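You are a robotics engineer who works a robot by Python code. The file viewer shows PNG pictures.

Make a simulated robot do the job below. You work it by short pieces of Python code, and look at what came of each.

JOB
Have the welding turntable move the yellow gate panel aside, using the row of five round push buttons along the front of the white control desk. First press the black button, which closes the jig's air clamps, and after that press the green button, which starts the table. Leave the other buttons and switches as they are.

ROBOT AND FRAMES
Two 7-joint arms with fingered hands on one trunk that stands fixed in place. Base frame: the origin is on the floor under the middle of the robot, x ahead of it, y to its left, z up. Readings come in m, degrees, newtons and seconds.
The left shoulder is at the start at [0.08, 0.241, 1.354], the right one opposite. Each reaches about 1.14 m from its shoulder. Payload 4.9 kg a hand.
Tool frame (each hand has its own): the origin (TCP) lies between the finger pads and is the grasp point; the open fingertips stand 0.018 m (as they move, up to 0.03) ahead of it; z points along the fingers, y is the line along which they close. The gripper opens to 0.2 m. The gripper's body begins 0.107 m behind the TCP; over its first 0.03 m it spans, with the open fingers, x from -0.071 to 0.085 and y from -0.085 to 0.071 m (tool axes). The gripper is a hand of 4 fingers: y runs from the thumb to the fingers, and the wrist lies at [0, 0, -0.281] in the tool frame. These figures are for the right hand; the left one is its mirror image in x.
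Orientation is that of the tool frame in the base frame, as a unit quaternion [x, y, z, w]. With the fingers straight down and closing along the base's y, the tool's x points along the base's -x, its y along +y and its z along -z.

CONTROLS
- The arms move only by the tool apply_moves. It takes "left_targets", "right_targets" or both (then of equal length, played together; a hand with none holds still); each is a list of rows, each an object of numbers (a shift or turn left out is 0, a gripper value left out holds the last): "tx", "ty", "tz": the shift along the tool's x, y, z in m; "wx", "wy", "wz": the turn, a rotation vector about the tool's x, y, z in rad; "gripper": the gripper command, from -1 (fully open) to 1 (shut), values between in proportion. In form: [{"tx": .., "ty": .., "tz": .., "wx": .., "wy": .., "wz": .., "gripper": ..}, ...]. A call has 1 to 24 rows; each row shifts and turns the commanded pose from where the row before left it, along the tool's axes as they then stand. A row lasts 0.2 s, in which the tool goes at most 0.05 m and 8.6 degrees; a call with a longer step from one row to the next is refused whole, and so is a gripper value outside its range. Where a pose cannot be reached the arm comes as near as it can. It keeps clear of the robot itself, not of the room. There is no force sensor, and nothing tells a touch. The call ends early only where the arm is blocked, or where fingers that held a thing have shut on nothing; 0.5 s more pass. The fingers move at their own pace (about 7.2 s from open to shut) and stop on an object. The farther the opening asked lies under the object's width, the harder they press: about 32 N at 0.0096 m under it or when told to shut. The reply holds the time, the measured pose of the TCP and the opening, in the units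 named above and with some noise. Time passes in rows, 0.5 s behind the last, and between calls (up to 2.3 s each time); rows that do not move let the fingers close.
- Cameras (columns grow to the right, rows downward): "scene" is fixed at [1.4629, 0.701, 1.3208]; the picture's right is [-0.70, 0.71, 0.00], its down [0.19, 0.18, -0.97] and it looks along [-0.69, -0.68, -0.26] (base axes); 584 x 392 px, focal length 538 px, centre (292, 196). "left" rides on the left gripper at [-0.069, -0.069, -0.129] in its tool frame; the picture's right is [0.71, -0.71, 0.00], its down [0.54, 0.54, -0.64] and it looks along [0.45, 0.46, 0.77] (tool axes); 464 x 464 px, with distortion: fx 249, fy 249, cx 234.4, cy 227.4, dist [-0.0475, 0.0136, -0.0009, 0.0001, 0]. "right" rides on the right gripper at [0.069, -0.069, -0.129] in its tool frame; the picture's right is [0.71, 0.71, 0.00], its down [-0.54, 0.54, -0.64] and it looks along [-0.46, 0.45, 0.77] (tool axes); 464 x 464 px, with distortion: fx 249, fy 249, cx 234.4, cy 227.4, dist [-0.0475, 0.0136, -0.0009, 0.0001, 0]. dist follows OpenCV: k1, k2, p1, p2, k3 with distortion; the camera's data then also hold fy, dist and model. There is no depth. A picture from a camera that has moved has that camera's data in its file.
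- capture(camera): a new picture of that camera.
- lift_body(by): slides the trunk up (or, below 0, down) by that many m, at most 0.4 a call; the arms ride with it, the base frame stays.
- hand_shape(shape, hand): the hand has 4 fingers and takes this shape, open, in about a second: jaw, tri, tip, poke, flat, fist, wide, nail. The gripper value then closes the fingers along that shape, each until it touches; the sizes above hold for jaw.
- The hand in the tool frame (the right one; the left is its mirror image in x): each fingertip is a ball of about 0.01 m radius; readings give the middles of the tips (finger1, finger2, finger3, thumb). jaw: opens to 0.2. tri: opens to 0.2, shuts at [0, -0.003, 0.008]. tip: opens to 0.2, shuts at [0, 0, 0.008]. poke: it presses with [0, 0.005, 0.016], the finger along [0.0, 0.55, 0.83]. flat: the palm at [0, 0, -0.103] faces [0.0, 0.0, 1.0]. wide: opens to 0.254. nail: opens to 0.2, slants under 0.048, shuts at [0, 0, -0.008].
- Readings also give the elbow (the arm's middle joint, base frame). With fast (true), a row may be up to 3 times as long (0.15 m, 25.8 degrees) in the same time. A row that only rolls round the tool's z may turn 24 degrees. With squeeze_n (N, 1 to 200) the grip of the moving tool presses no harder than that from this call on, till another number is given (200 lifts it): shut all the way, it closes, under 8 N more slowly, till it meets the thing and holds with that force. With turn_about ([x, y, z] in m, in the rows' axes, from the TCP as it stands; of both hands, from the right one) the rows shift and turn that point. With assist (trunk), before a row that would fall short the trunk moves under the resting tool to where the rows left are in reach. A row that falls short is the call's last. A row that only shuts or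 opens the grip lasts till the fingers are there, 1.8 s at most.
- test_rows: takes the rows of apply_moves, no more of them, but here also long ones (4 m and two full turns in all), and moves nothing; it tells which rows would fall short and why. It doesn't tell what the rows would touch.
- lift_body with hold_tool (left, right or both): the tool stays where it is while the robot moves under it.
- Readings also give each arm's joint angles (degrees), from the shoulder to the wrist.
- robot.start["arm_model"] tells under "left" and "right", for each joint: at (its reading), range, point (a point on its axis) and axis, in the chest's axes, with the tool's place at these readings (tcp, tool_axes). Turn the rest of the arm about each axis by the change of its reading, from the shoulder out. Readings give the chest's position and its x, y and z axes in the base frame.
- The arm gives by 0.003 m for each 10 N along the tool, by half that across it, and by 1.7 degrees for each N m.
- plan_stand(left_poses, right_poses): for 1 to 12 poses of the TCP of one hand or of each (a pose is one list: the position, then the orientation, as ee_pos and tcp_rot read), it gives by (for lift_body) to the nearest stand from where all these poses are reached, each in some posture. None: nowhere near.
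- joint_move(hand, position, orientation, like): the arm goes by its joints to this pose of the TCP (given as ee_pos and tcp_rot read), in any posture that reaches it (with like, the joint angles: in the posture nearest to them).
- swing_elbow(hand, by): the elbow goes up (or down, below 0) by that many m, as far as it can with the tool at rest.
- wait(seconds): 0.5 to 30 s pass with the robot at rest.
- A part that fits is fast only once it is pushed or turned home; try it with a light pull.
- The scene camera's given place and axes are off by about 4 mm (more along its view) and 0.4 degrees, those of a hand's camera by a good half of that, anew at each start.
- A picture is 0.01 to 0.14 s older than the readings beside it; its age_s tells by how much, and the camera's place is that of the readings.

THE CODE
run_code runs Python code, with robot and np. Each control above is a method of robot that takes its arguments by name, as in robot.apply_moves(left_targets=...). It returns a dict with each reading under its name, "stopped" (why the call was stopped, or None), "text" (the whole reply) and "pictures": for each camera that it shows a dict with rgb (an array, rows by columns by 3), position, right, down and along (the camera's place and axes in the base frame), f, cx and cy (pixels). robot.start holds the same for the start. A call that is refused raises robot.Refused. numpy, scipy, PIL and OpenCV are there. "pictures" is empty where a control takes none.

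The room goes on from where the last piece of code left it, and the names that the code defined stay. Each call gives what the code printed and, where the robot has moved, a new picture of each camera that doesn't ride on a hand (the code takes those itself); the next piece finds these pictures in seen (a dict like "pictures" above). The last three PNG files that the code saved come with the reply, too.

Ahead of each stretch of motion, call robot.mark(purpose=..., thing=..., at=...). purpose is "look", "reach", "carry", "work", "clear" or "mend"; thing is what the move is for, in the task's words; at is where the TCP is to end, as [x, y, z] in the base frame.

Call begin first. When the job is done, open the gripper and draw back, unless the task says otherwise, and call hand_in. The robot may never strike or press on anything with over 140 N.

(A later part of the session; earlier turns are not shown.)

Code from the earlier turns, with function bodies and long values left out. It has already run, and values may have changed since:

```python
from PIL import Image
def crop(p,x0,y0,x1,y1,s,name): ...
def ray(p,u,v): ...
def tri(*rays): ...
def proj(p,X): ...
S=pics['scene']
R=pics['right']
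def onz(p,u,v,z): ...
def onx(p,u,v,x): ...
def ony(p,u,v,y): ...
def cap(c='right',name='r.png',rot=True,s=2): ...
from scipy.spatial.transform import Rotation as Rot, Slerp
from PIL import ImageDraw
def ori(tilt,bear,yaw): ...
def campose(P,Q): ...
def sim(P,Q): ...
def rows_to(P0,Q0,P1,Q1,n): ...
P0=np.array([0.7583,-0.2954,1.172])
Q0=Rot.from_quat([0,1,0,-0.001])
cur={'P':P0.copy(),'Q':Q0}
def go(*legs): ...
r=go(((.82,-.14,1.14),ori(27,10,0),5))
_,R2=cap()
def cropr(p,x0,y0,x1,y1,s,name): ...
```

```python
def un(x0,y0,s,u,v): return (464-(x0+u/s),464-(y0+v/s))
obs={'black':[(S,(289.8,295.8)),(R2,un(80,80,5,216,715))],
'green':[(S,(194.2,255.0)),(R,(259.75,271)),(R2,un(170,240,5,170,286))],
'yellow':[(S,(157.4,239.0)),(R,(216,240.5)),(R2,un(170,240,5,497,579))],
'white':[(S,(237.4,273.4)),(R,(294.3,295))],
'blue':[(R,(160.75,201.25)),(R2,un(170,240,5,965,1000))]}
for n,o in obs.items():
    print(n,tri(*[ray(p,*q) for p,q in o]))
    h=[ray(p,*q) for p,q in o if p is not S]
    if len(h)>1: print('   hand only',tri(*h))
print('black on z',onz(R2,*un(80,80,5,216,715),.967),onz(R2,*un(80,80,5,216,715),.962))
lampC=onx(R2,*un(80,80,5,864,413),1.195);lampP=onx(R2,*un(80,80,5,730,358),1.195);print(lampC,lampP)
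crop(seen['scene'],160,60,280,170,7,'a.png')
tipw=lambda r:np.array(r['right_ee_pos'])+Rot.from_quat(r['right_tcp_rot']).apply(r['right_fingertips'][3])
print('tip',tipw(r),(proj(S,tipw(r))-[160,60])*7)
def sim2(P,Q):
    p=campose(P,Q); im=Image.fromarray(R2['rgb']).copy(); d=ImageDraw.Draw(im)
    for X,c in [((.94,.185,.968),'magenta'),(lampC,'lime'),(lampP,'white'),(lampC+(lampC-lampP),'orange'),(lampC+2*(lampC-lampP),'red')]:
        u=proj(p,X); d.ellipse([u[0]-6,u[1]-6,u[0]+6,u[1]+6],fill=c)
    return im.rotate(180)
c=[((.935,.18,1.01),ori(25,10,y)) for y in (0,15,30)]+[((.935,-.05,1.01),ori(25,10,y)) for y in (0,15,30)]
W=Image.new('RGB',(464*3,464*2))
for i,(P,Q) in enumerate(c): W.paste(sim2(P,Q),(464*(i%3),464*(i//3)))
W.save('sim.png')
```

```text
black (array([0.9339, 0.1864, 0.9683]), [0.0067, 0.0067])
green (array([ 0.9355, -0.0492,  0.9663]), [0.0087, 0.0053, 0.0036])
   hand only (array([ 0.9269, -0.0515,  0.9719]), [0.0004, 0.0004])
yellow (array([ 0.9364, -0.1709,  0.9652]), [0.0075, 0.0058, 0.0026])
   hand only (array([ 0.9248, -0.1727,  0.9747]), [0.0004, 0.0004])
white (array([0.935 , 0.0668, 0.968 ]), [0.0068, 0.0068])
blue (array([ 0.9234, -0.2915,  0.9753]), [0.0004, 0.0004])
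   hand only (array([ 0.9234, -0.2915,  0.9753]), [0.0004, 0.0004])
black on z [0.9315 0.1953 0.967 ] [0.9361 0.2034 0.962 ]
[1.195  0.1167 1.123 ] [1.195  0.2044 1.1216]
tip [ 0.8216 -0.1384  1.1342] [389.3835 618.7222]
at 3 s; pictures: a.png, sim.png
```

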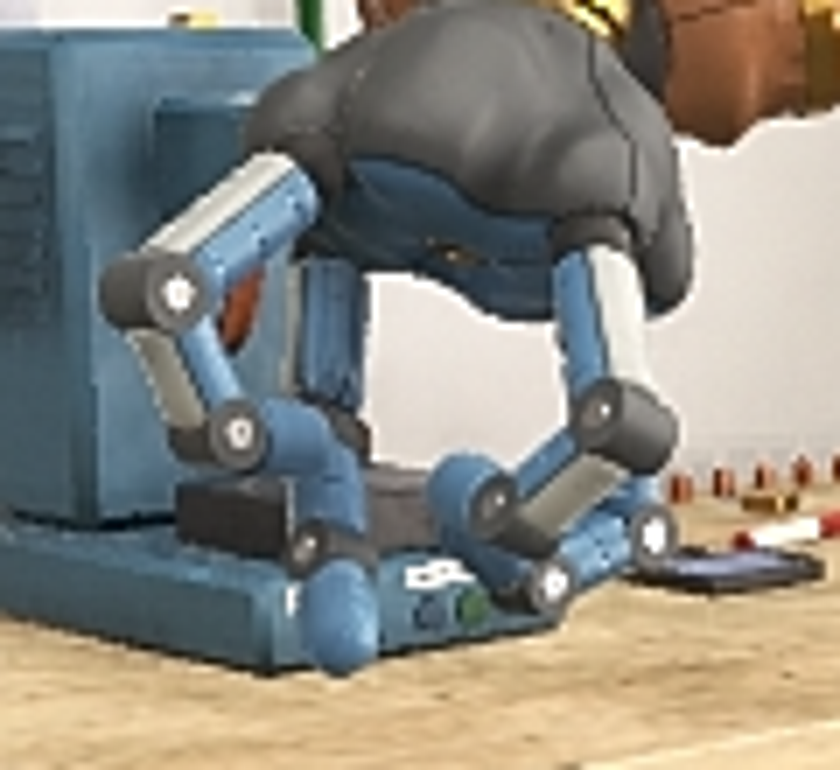

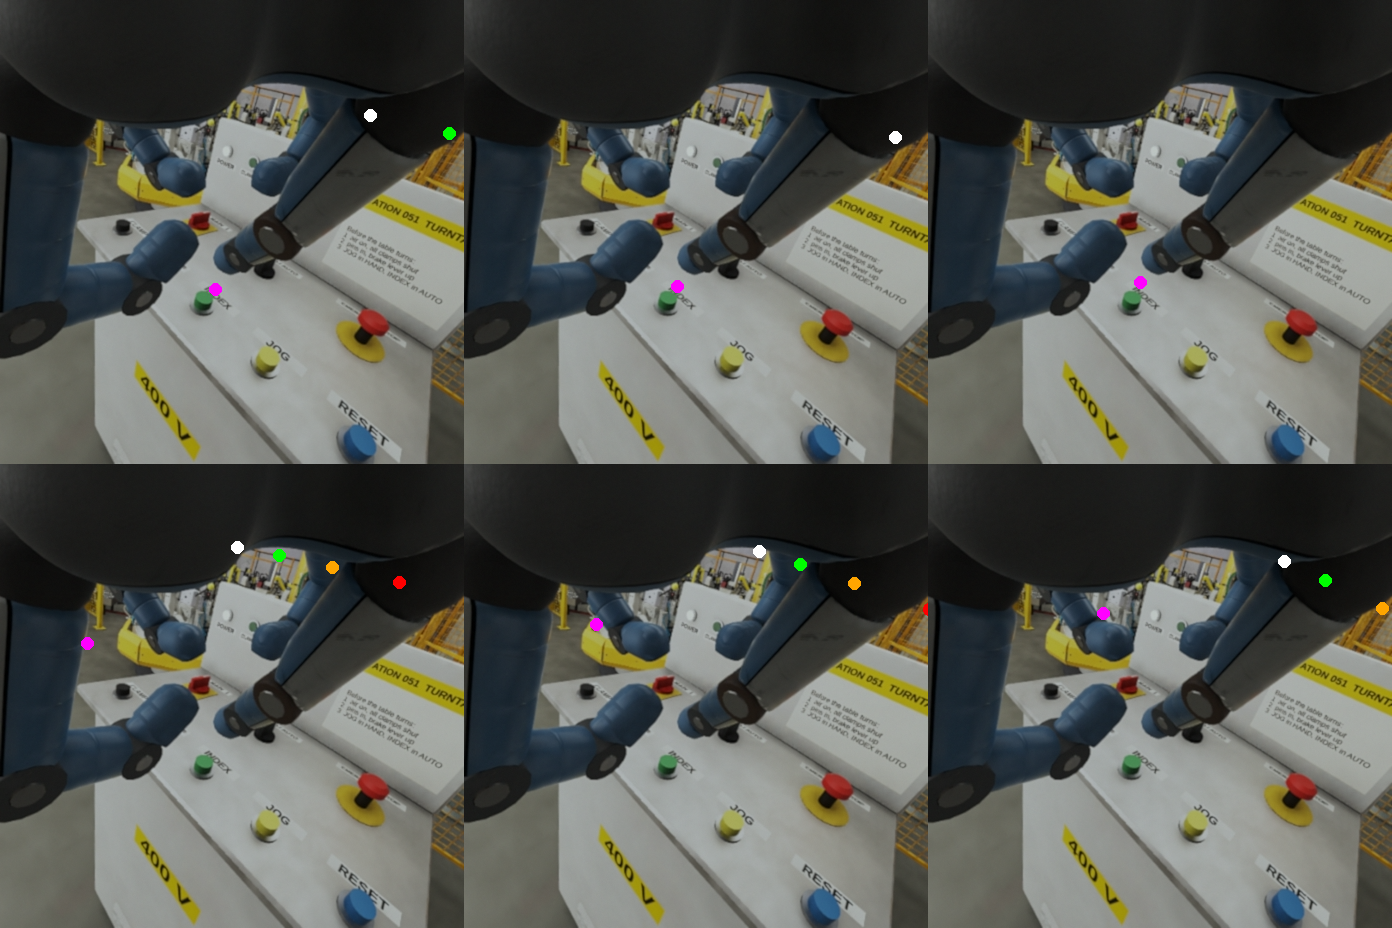

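```python
off=np.array([7,-3.])
B={}
for n,o in obs.items():
    B[n],e=tri(*[ray(p,*(np.array(q)+(off if p is S else 0))) for p,q in o]); print(n,B[n],e)
Qp=ori(25,10,0); tipl=np.array([-0.0005,0.0006,0.0076])
def tcp_for(top,h): return np.array(top)+[0,0,0.01+h]-Qp.apply(tipl)
H=tcp_for(B['black'],0.03); print(H)
assert abs(H[0]-0.925)<0.015 and abs(H[1]-0.185)<0.015 and 1.01<H[2]<1.03
mid=cur['P']+(H-cur['P'])*0.75+[0,0,0.015]
robot.mark(purpose="reach",thing="black button",at=H.tolist())
r=go((mid,Qp,7),(H,Qp,3))
_,R3=cap()
```

```text
black [0.9289 0.1886 0.9704] [0.0011, 0.0011]
green [ 0.9286 -0.0505  0.9704] [0.0009, 0.0007, 0.0005]
yellow [ 0.9281 -0.1715  0.9709] [0.0005, 0.0011, 0.0008]
white [0.9289 0.0683 0.9705] [0.0008, 0.0008]
blue [ 0.9234 -0.2915  0.9753] [0.0004, 0.0004]
[0.9253 0.1875 1.017 ]
stopped None t 6.4 cmd [0.9253 0.1875 1.017 ] got [0.9242, 0.191, 1.0156] rot err [ 0.2879 -0.1022 -0.0668]
[[0.0353, 0.0002, -0.0394], [-0.0001, 0.034, -0.0388], [-0.0354, -0.0005, -0.0394], [-0.0005, 0.0006, 0.0076]] [-9.9, 79.4, -76.9, 42.1, 55.9, -71.9, -36.6] [0.5076, -0.125, 1.281] [0.0071, 0.0028, 1.3537] []
at 6 s; pictures: scene, r.png
```

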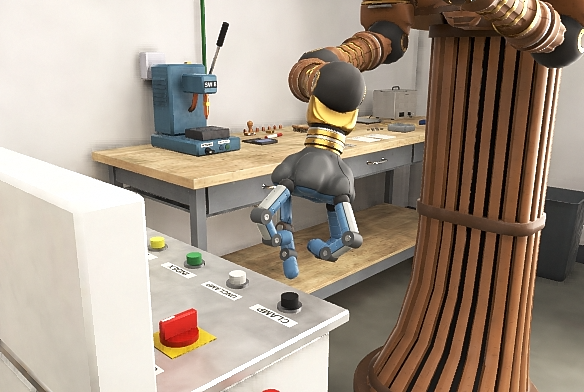

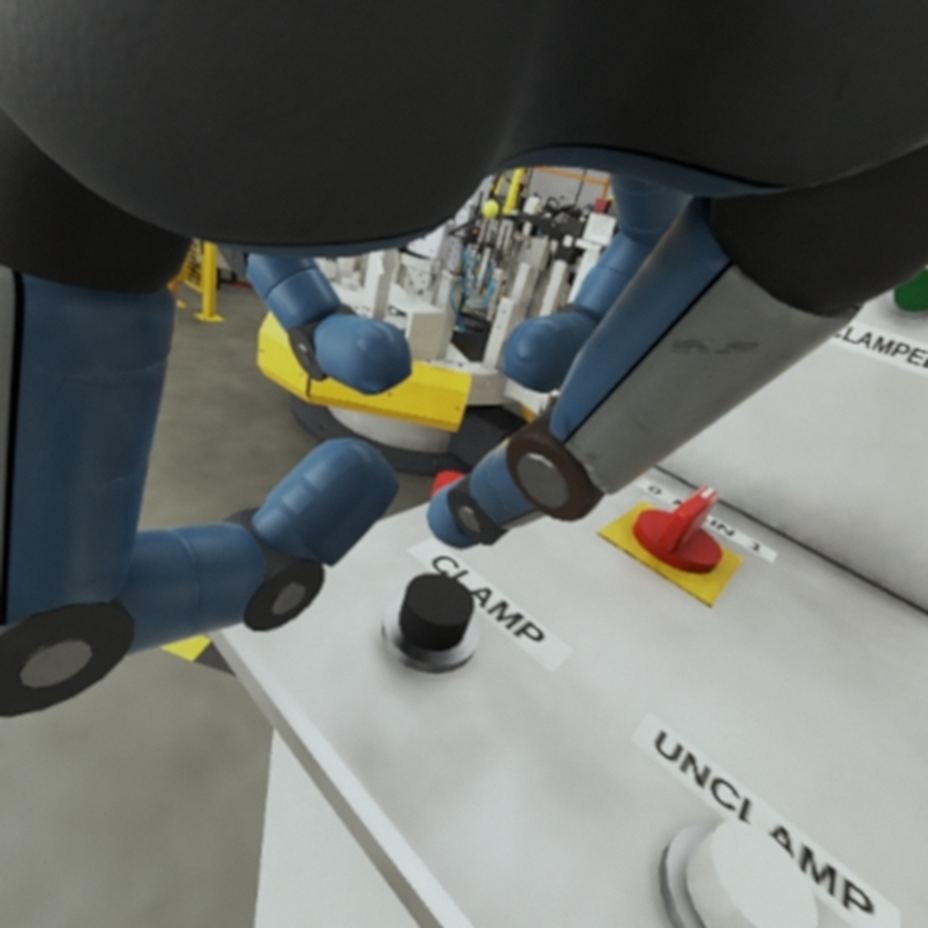

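```python
S3=seen['scene']
crop(S3,255,240,335,325,10,'a.png')
cropr(R3,170,230,290,350,8,'b.png')
print('tip',tipw(r),(proj(S,tipw(r))-off-[255,240])*10)
print('hand: btn',(464-proj(R3,B['black'])-[170,230])*8,'tip',(464-proj(R3,tipw(r))-[170,230])*8)
print(R3['position'],np.array(r['right_ee_pos'])+Rot.from_quat(r['right_tcp_rot']).apply([.069,-.069,-.129]))
```

```text
tip [0.9278 0.1921 1.009 ] [377.7754 320.4014]
hand: btn [405.1238 536.0356] tip [471.8846 183.8922]
[0.8078 0.1129 1.098 ] [0.8086 0.1144 1.0989]
at 6 s; pictures: a.png, b.png
```

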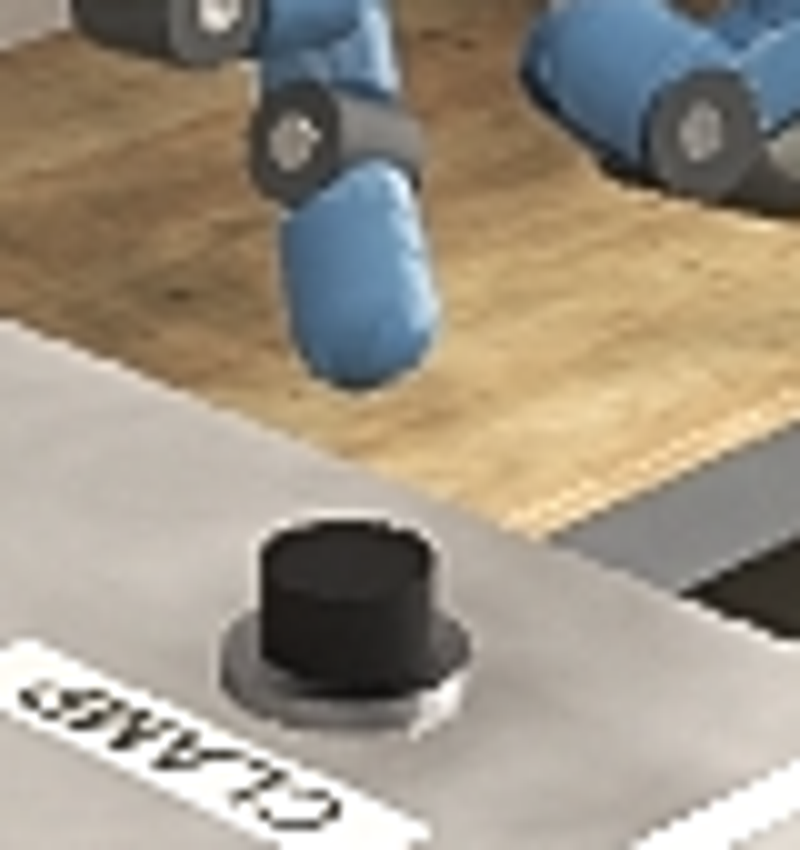

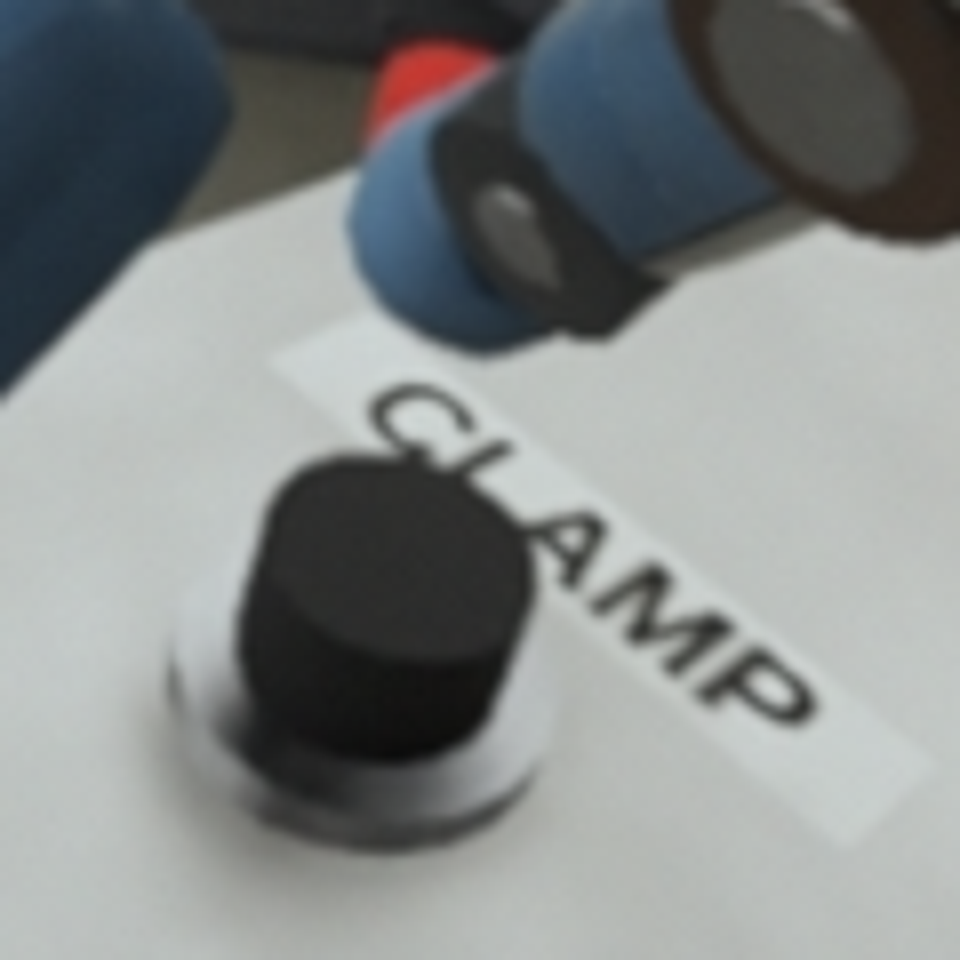

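```python
T,e=tri(ray(S,*(np.array([255+36.3,240+31.6])+off)),ray(R3,*un(170,230,8,478,215)));print(T,e)
K,e=tri(ray(S,*(np.array([255+34.7,240+56.0])+off)),ray(R3,*un(170,230,8,401,558)));print(K,e)
print(K-T, tipw(r)+K-T)
print(tri(ray(R3,*un(170,230,8,401,558)),ray(R2,*un(80,80,5,216,715))))
```

```text
[0.9265 0.1889 1.0082] [0.0008, 0.0008]
[0.9284 0.1873 0.9689] [0.0006, 0.0006]
[ 0.0018 -0.0016 -0.0392] [0.9296 0.1905 0.9697]
(array([0.9258, 0.1861, 0.9722]), [0.0007, 0.0007])
at 6 s; pictures: none, as the robot has not moved
```

```python
C=H+np.array([0.0015,-0.001,-0.029])
robot.mark(purpose="work",thing="black button",at=(C-[0,0,0.008]).tolist())
r=go((C+[0,0,0.004],Qp,2),(C-[0,0,0.008],Qp,3))
_,R4=cap()
S4=robot.capture(camera='scene')['pictures']['scene'];crop(S4,255,240,335,325,10,'a.png')
print(tipw(r))
```

```text
stopped None t 7.8 cmd [0.9268 0.1865 0.98  ] got [0.9257, 0.1887, 0.9846] rot err [ 0.0641 -0.1022 -0.0179]
[[0.0353, 0.0002, -0.0394], [-0.0001, 0.034, -0.0388], [-0.0354, -0.0005, -0.0394], [-0.0004, 0.0019, 0.0064]] [-10.8, 77.3, -76.7, 39.6, 54.7, -69.2, -37.4] [0.5036, -0.1186, 1.2653] [0.0055, 0.0021, 1.3542] []
[0.9287 0.1911 0.9791]
at 8 s; pictures: scene, r.png, a.png
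```

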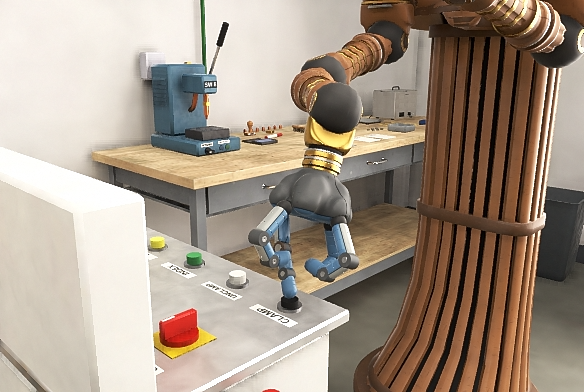

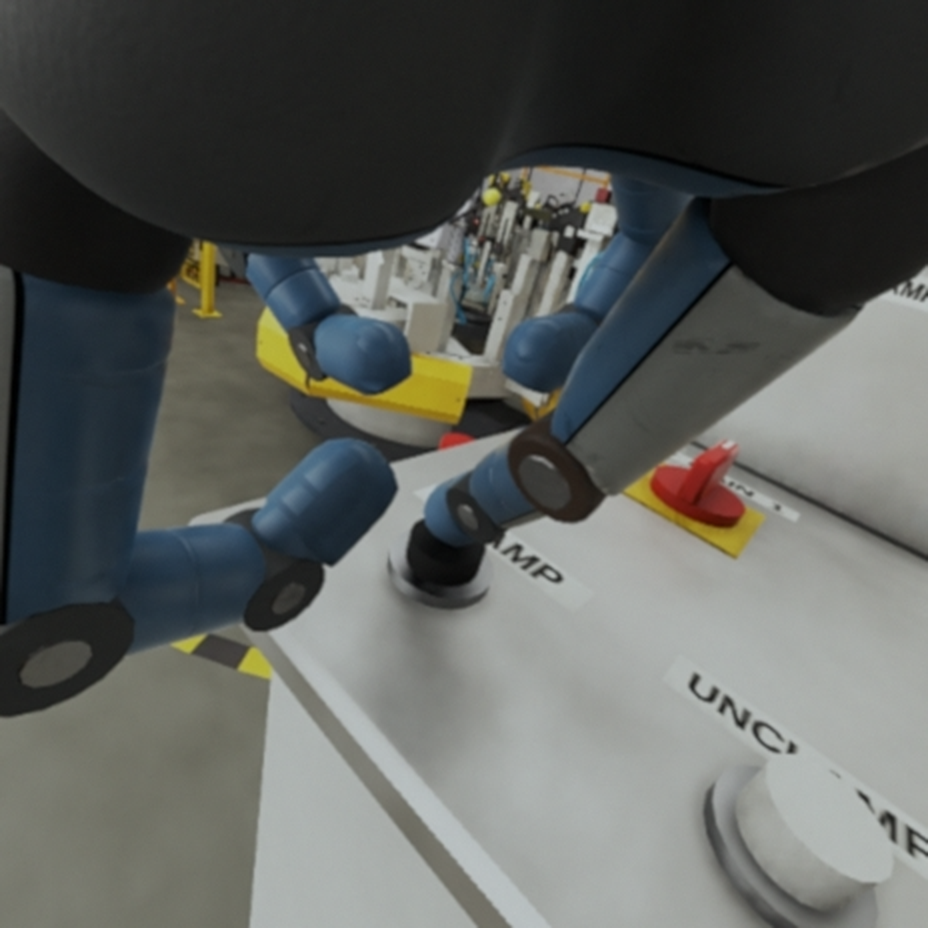

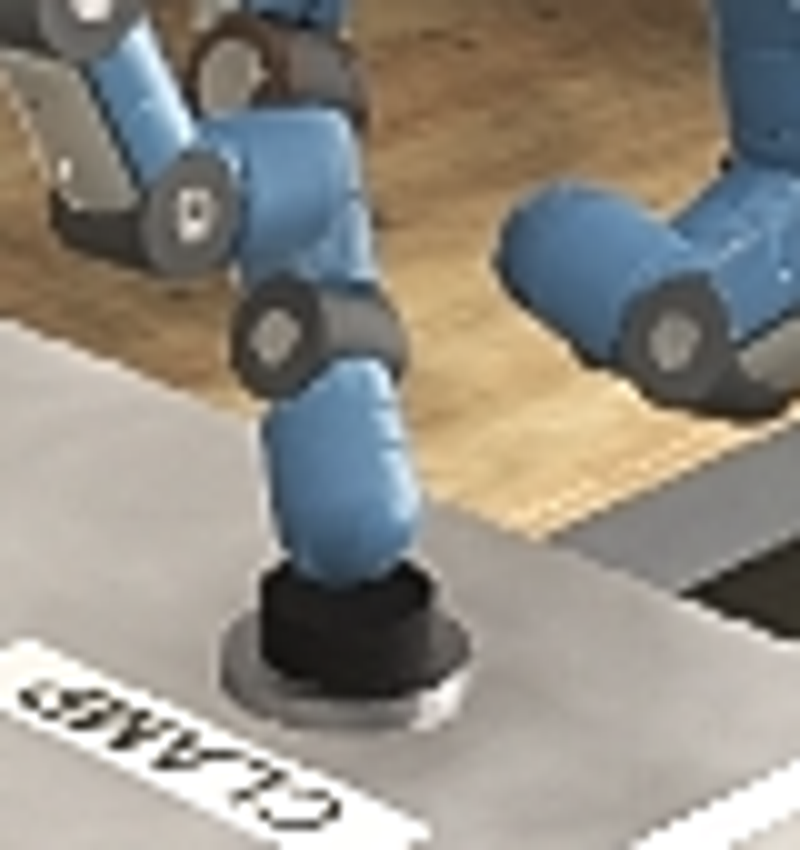

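```python
_,R5=cap()
def strip(ps,x0,y0,x1,y1,s,name,rot=True):
    W=Image.new('RGB',((x1-x0)*s*len(ps),(y1-y0)*s))
    for i,p in enumerate(ps):
        a=p['rgb'][::-1,::-1] if rot else p['rgb']
        W.paste(Image.fromarray(a[y0:y1,x0:x1]).resize(((x1-x0)*s,(y1-y0)*s),Image.BICUBIC),((x1-x0)*s*i,0))
    W.save(name)
strip([R3,R4,R5],215,75,315,175,5,'a.png')
S5=robot.capture(camera='scene')['pictures']['scene']
strip([S3,S4,S5],270,280,310,320,12,'b.png',rot=False)
```

```text
at 8 s; pictures: r.png, a.png, b.png
```

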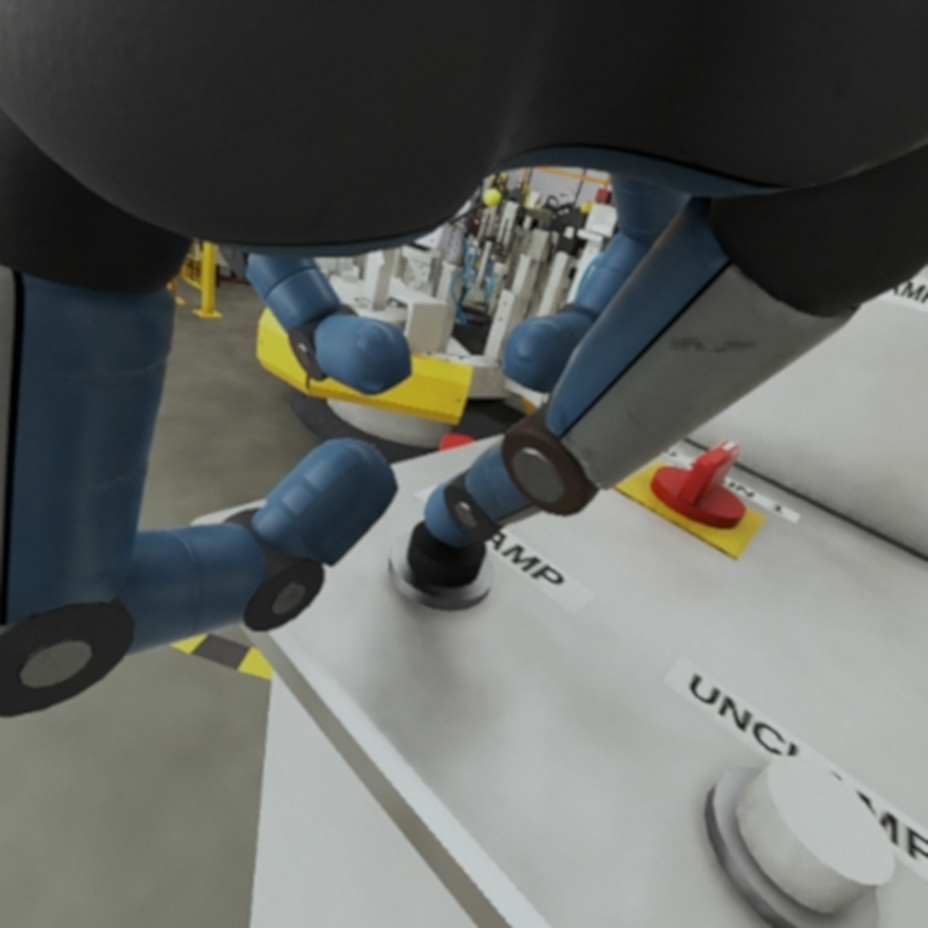

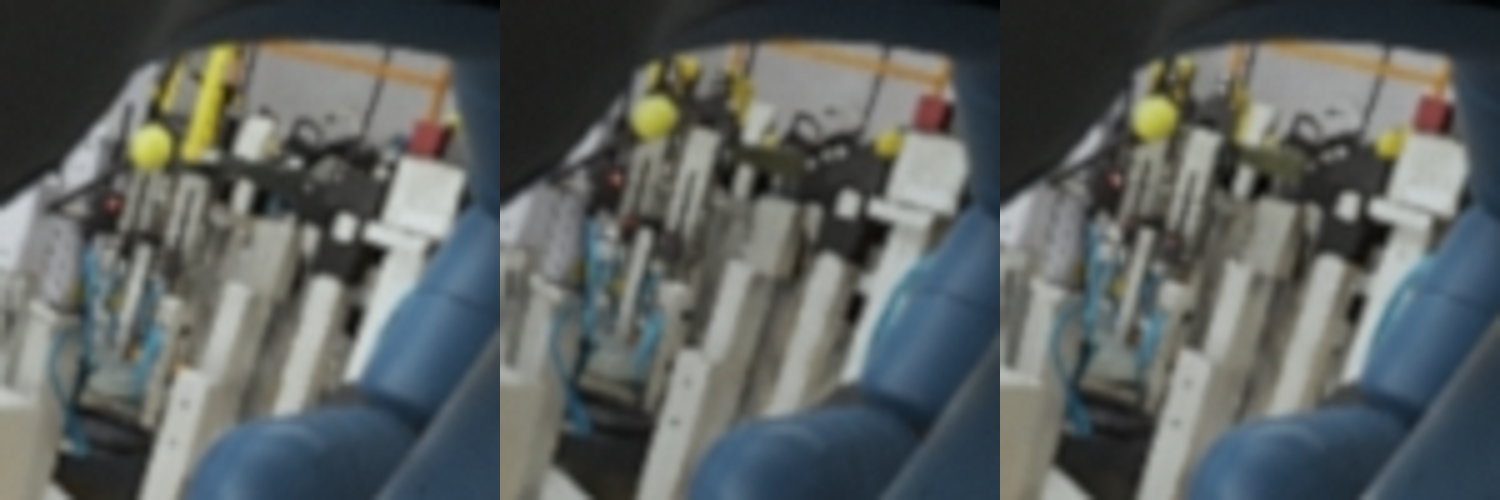

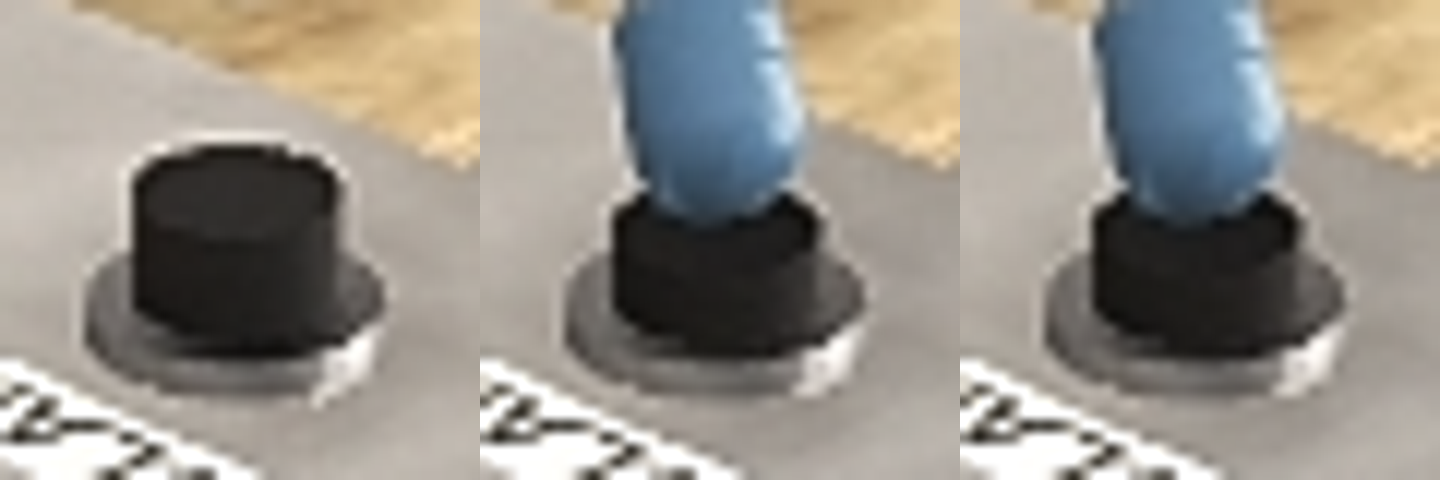

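```python
U=C+[0,0,0.037]
robot.mark(purpose="clear",thing="black button",at=U.tolist())
r=go((U,Qp,2))
_,R6=cap()
strip([R3,R6],400,120,464,200,6,'a.png')
```

```text
stopped None t 9.8 cmd [0.9268 0.1865 1.025 ] got [0.9256, 0.1884, 1.026] rot err [ 0.2004 -0.1065  0.0695]
[[0.0353, 0.0002, -0.0394], [-0.0001, 0.034, -0.0388], [-0.0354, -0.0005, -0.0394], [-0.0001, -0.0005, 0.0083]] [-9.6, 79.5, -75.1, 42.8, 54.9, -73.2, -37.1] [0.5117, -0.1296, 1.2833] [0.0072, 0.0019, 1.3546] []
at 10 s; pictures: scene, r.png, a.png
```

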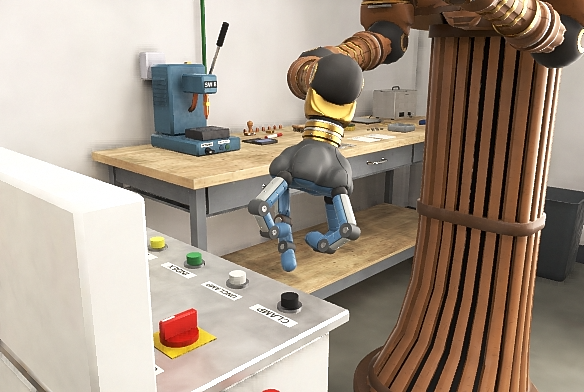

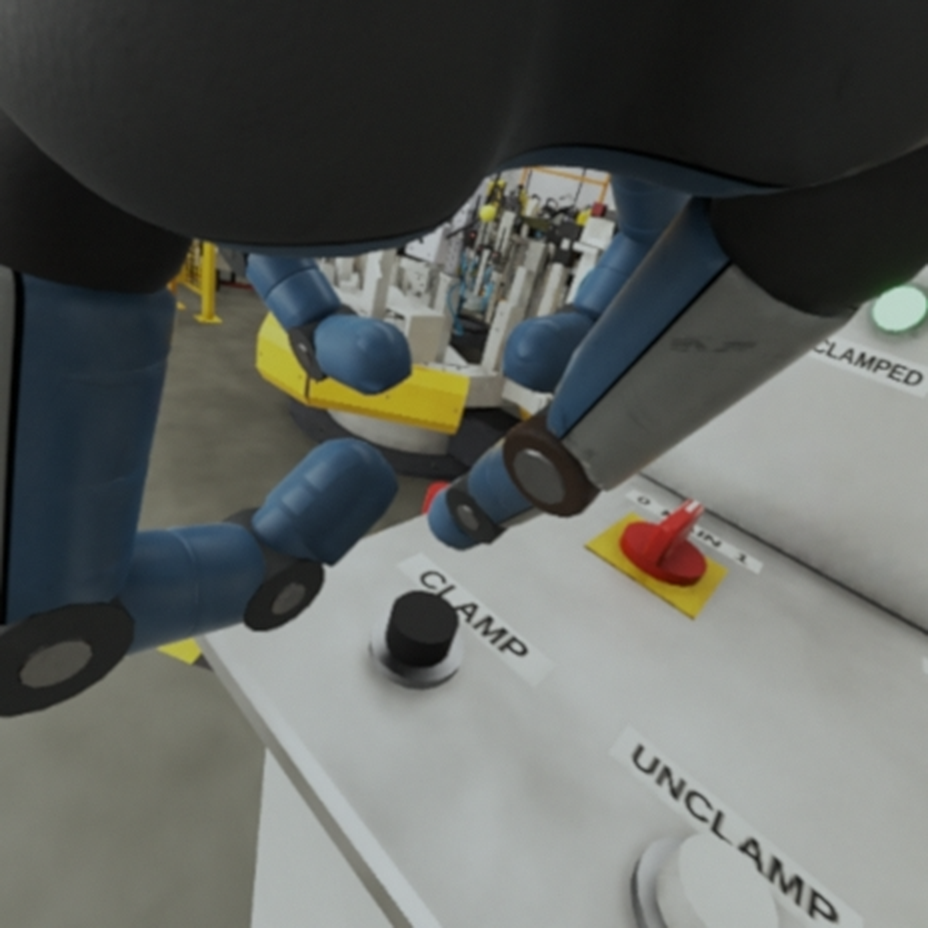

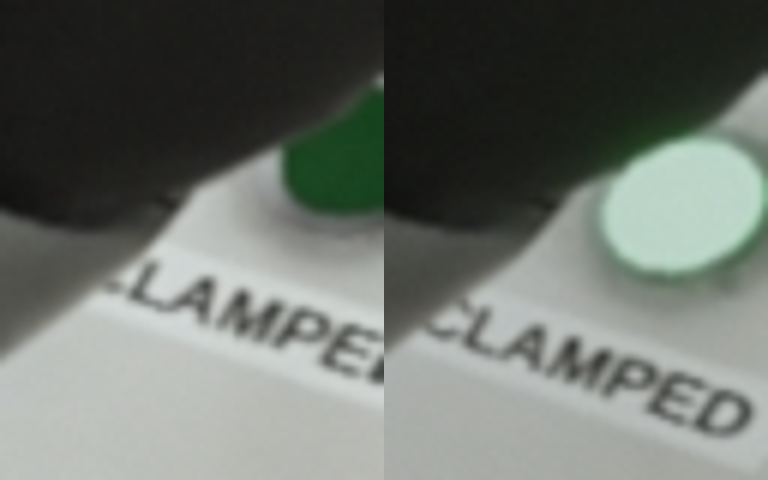

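```python
G=tcp_for(B['green'],0.028)+[0.001,0.001,0]
robot.mark(purpose="reach",thing="green button",at=G.tolist())
r=go((np.array([G[0],0.0,1.03]),Qp,5),(G,Qp,2))
_,R7=cap()
S7=robot.capture(camera='scene')['pictures']['scene'];crop(S7,160,205,240,285,10,'a.png')
cropr(R7,170,230,290,350,8,'b.png')
print(tipw(r))
```

```text
stopped None t 12.2 cmd [ 0.926  -0.0507  1.015 ] got [0.9262, -0.0502, 1.0166] rot err [0.2005 0.0054 0.0739]
[[0.0353, 0.0002, -0.0394], [0.0, 0.0342, -0.0389], [-0.0354, -0.0005, -0.0394], [-0.0001, -0.0005, 0.0083]] [20.5, 74.7, -78.0, 72.0, 55.4, -76.7, -40.0] [0.5034, -0.354, 1.2432] [0.0071, 0.0011, 1.3537] []
[ 0.9298 -0.0501  1.0091]
at 12 s; pictures: scene, r.png, a.png, b.png
```

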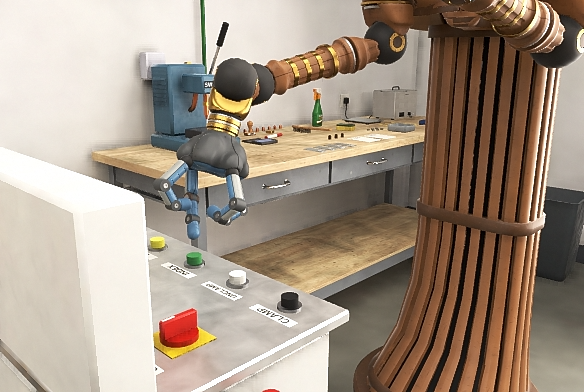

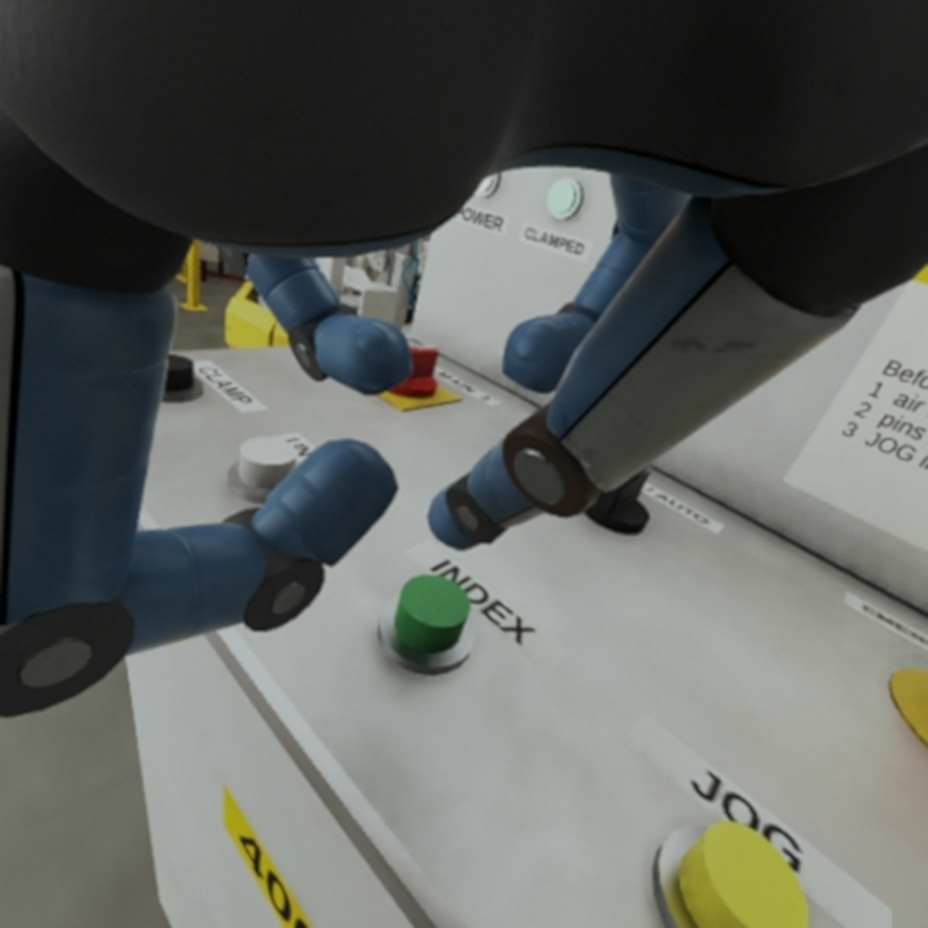

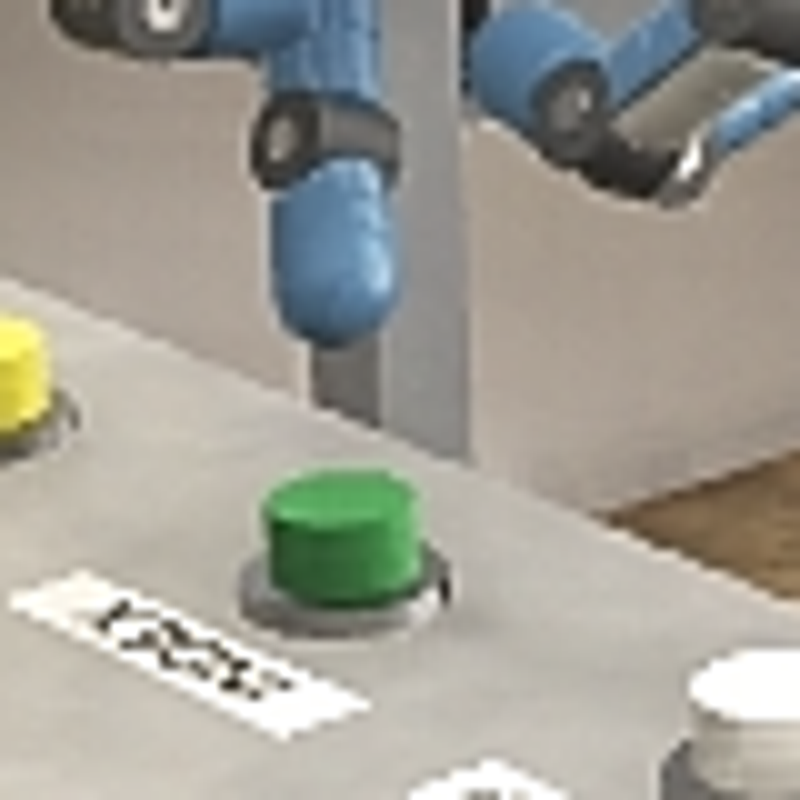

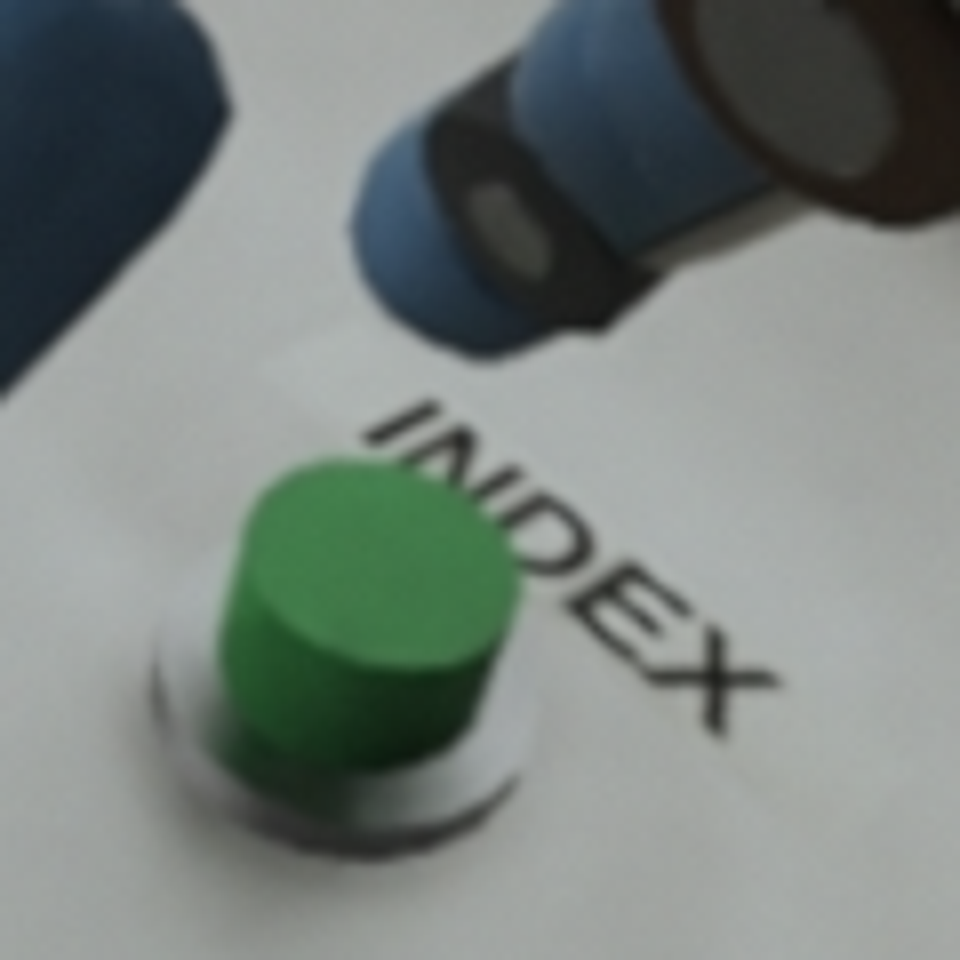

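```python
D=np.array([G[0]-0.0007,G[1],0.9795])
robot.mark(purpose="work",thing="green button",at=D.tolist())
r=go((D+[0,0,0.012],Qp,2),(D,Qp,3))
_,R8=cap()
S8=robot.capture(camera='scene')['pictures']['scene']
strip([S7,S8],175,238,215,278,12,'b.png',rot=False)
strip([R7,R8],90,110,220,190,6,'a.png')
print(tipw(r))
```

```text
stopped None t 13.4 cmd [ 0.9253 -0.0507  0.9795] got [0.9249, -0.05, 0.983] rot err [ 0.3122 -0.3301  0.0365]
[[0.0353, 0.0002, -0.0394], [0.0, 0.0342, -0.0389], [-0.0354, -0.0005, -0.0394], [0.0001, 0.0015, 0.007]] [20.4, 72.8, -79.8, 70.8, 54.0, -73.9, -39.8] [0.4965, -0.3508, 1.2286] [0.0081, 0.0005, 1.3551] []
[ 0.9277 -0.048   0.9767]
at 15 s; pictures: scene, r.png, b.png, a.png
```

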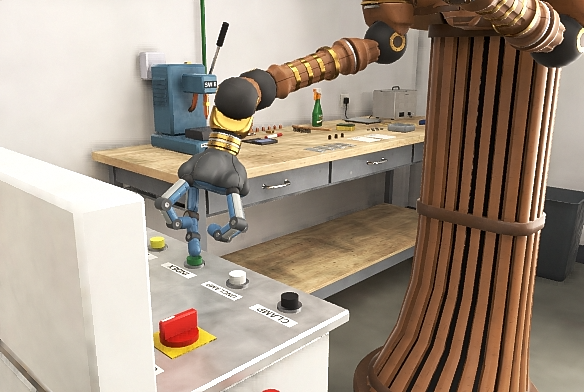

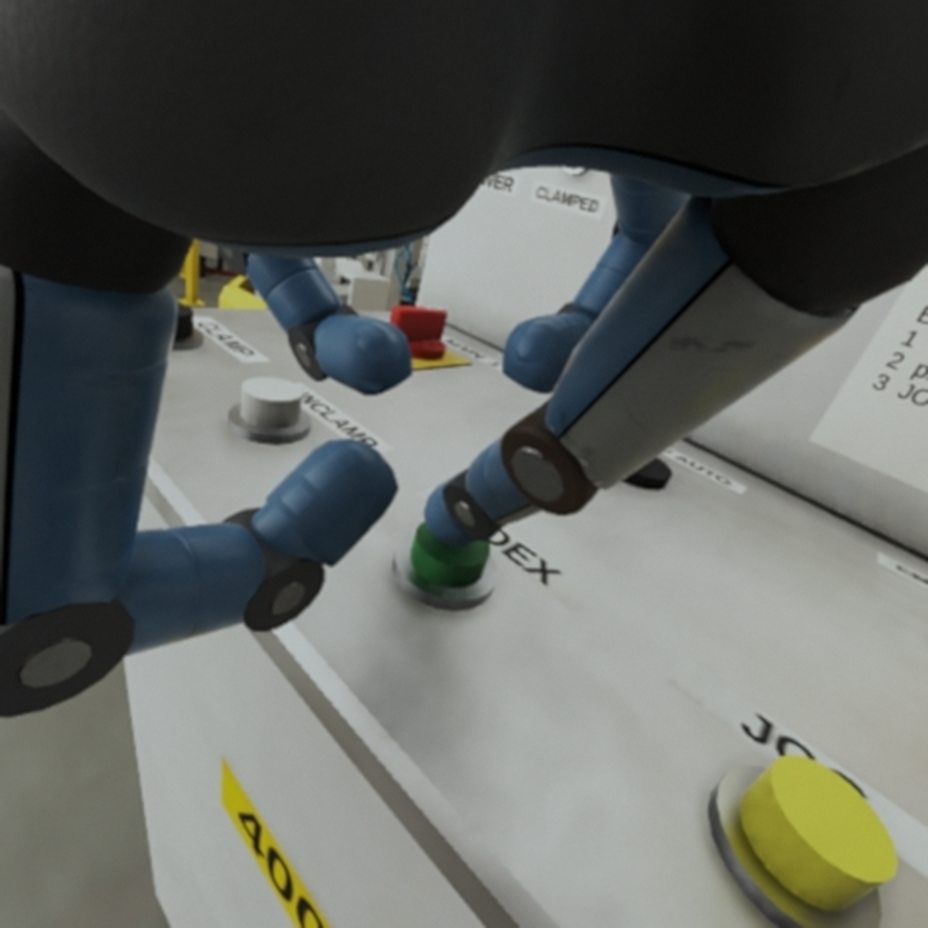

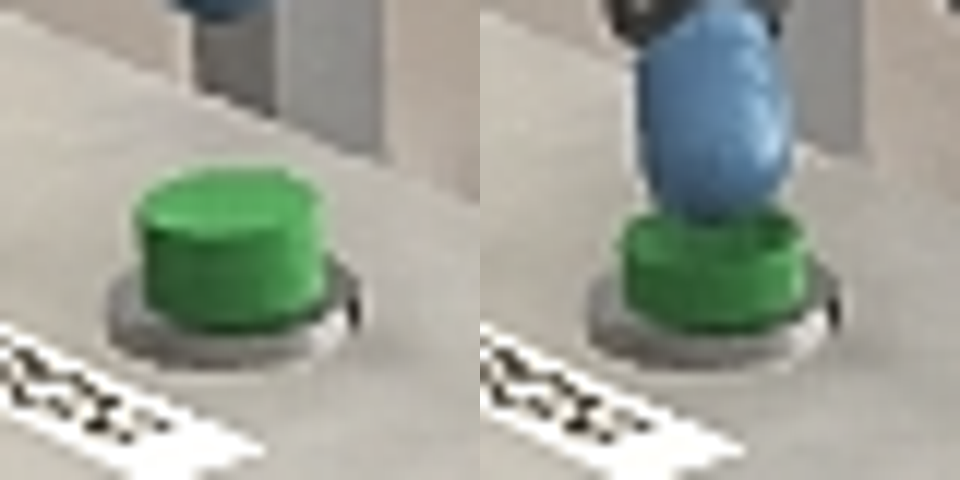

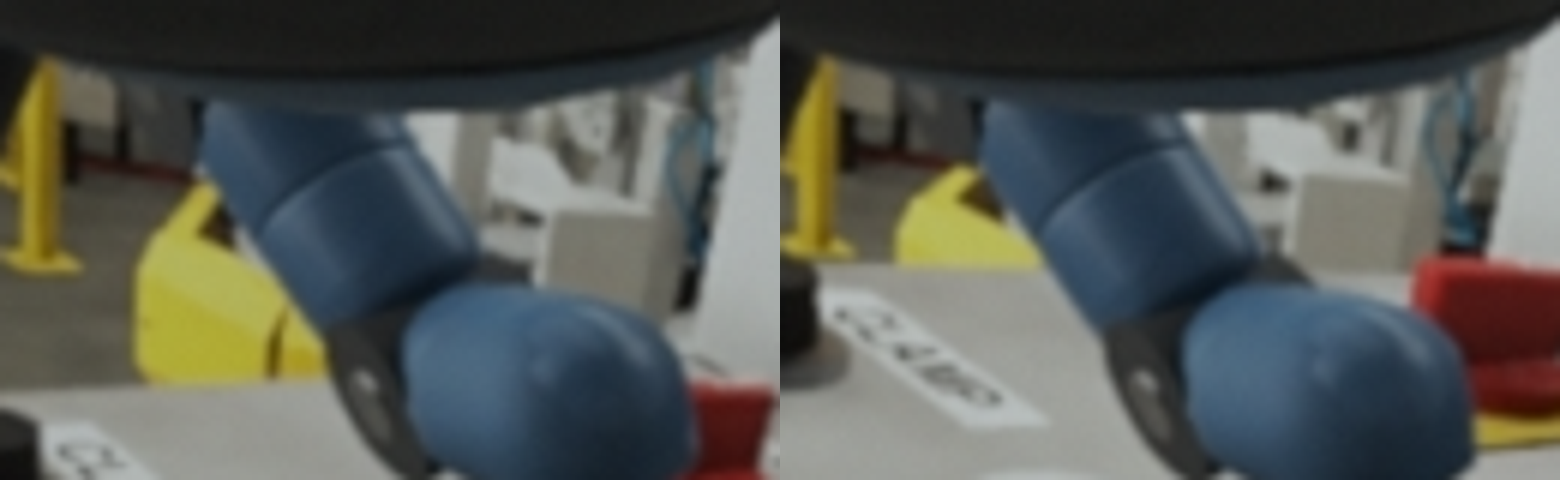

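```python
rr,R9=cap(); print(rr['text'])
strip([R8,R9],90,110,220,190,6,'a.png')
```

```text
taken
at 17 s; pictures: r.png, a.png
```

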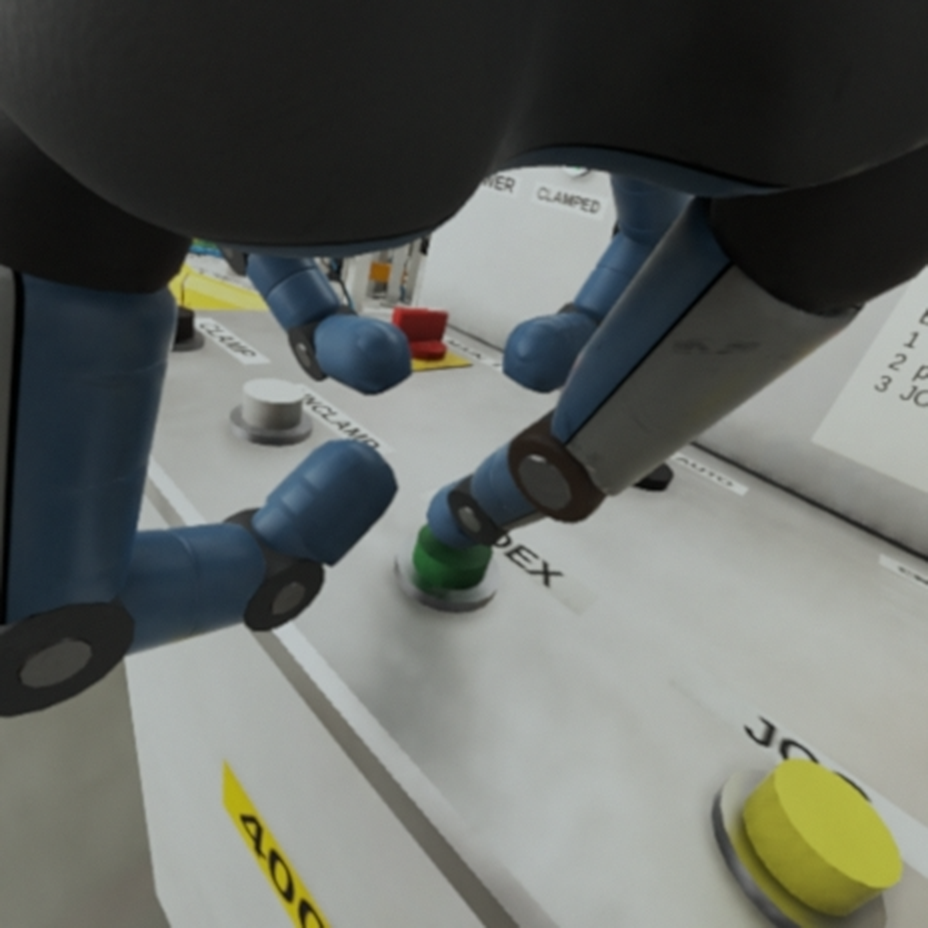

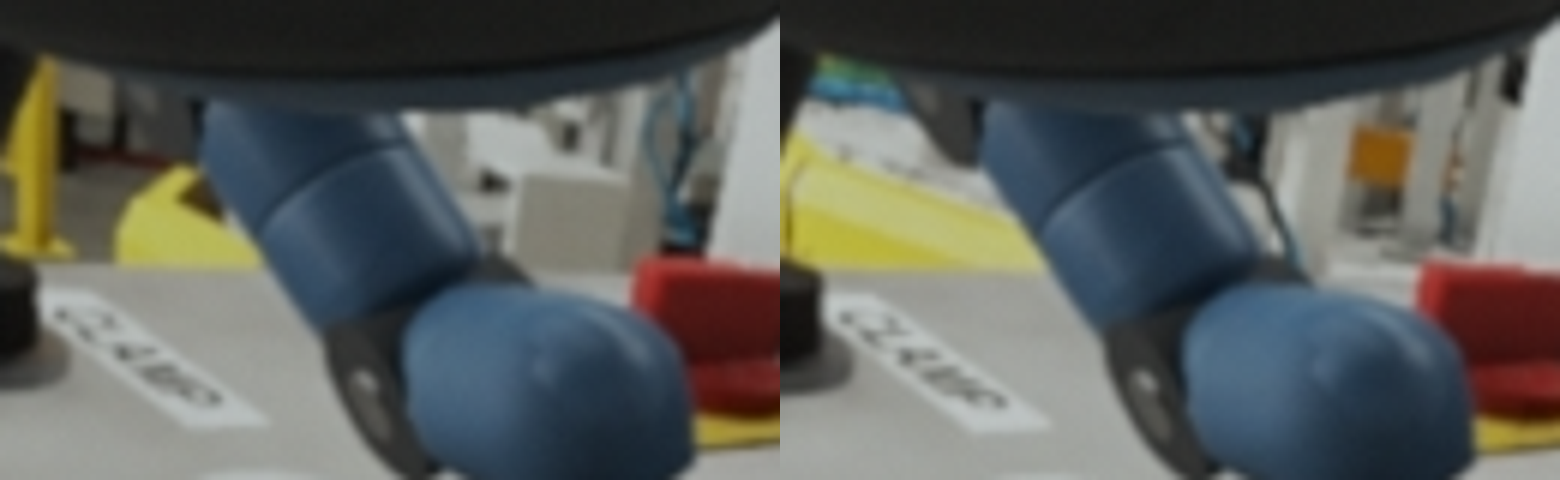

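```python
E=np.array([0.81,-0.05,1.20]);Qe=ori(38,15,0)
robot.mark(purpose="clear",thing="green button",at=E.tolist())
r=go((D+[0,0,0.04],Qp,2),(E,Qe,6))
_,R10=cap()
```

```text
stopped None t 20.4 cmd [ 0.81 -0.05  1.2 ] got [0.8081, -0.0488, 1.2009] rot err [ 0.1679 -0.1936  0.0481]
[[0.0353, 0.0002, -0.0394], [0.0, 0.0342, -0.0389], [-0.0354, -0.0005, -0.0394], [-0.0002, -0.0002, 0.0083]] [33.1, 79.7, -72.1, 107.2, 53.6, -87.1, -23.3] [0.4722, -0.4479, 1.2872] [0.008, 0.0002, 1.3551] []
at 20 s; pictures: scene, r.png
```

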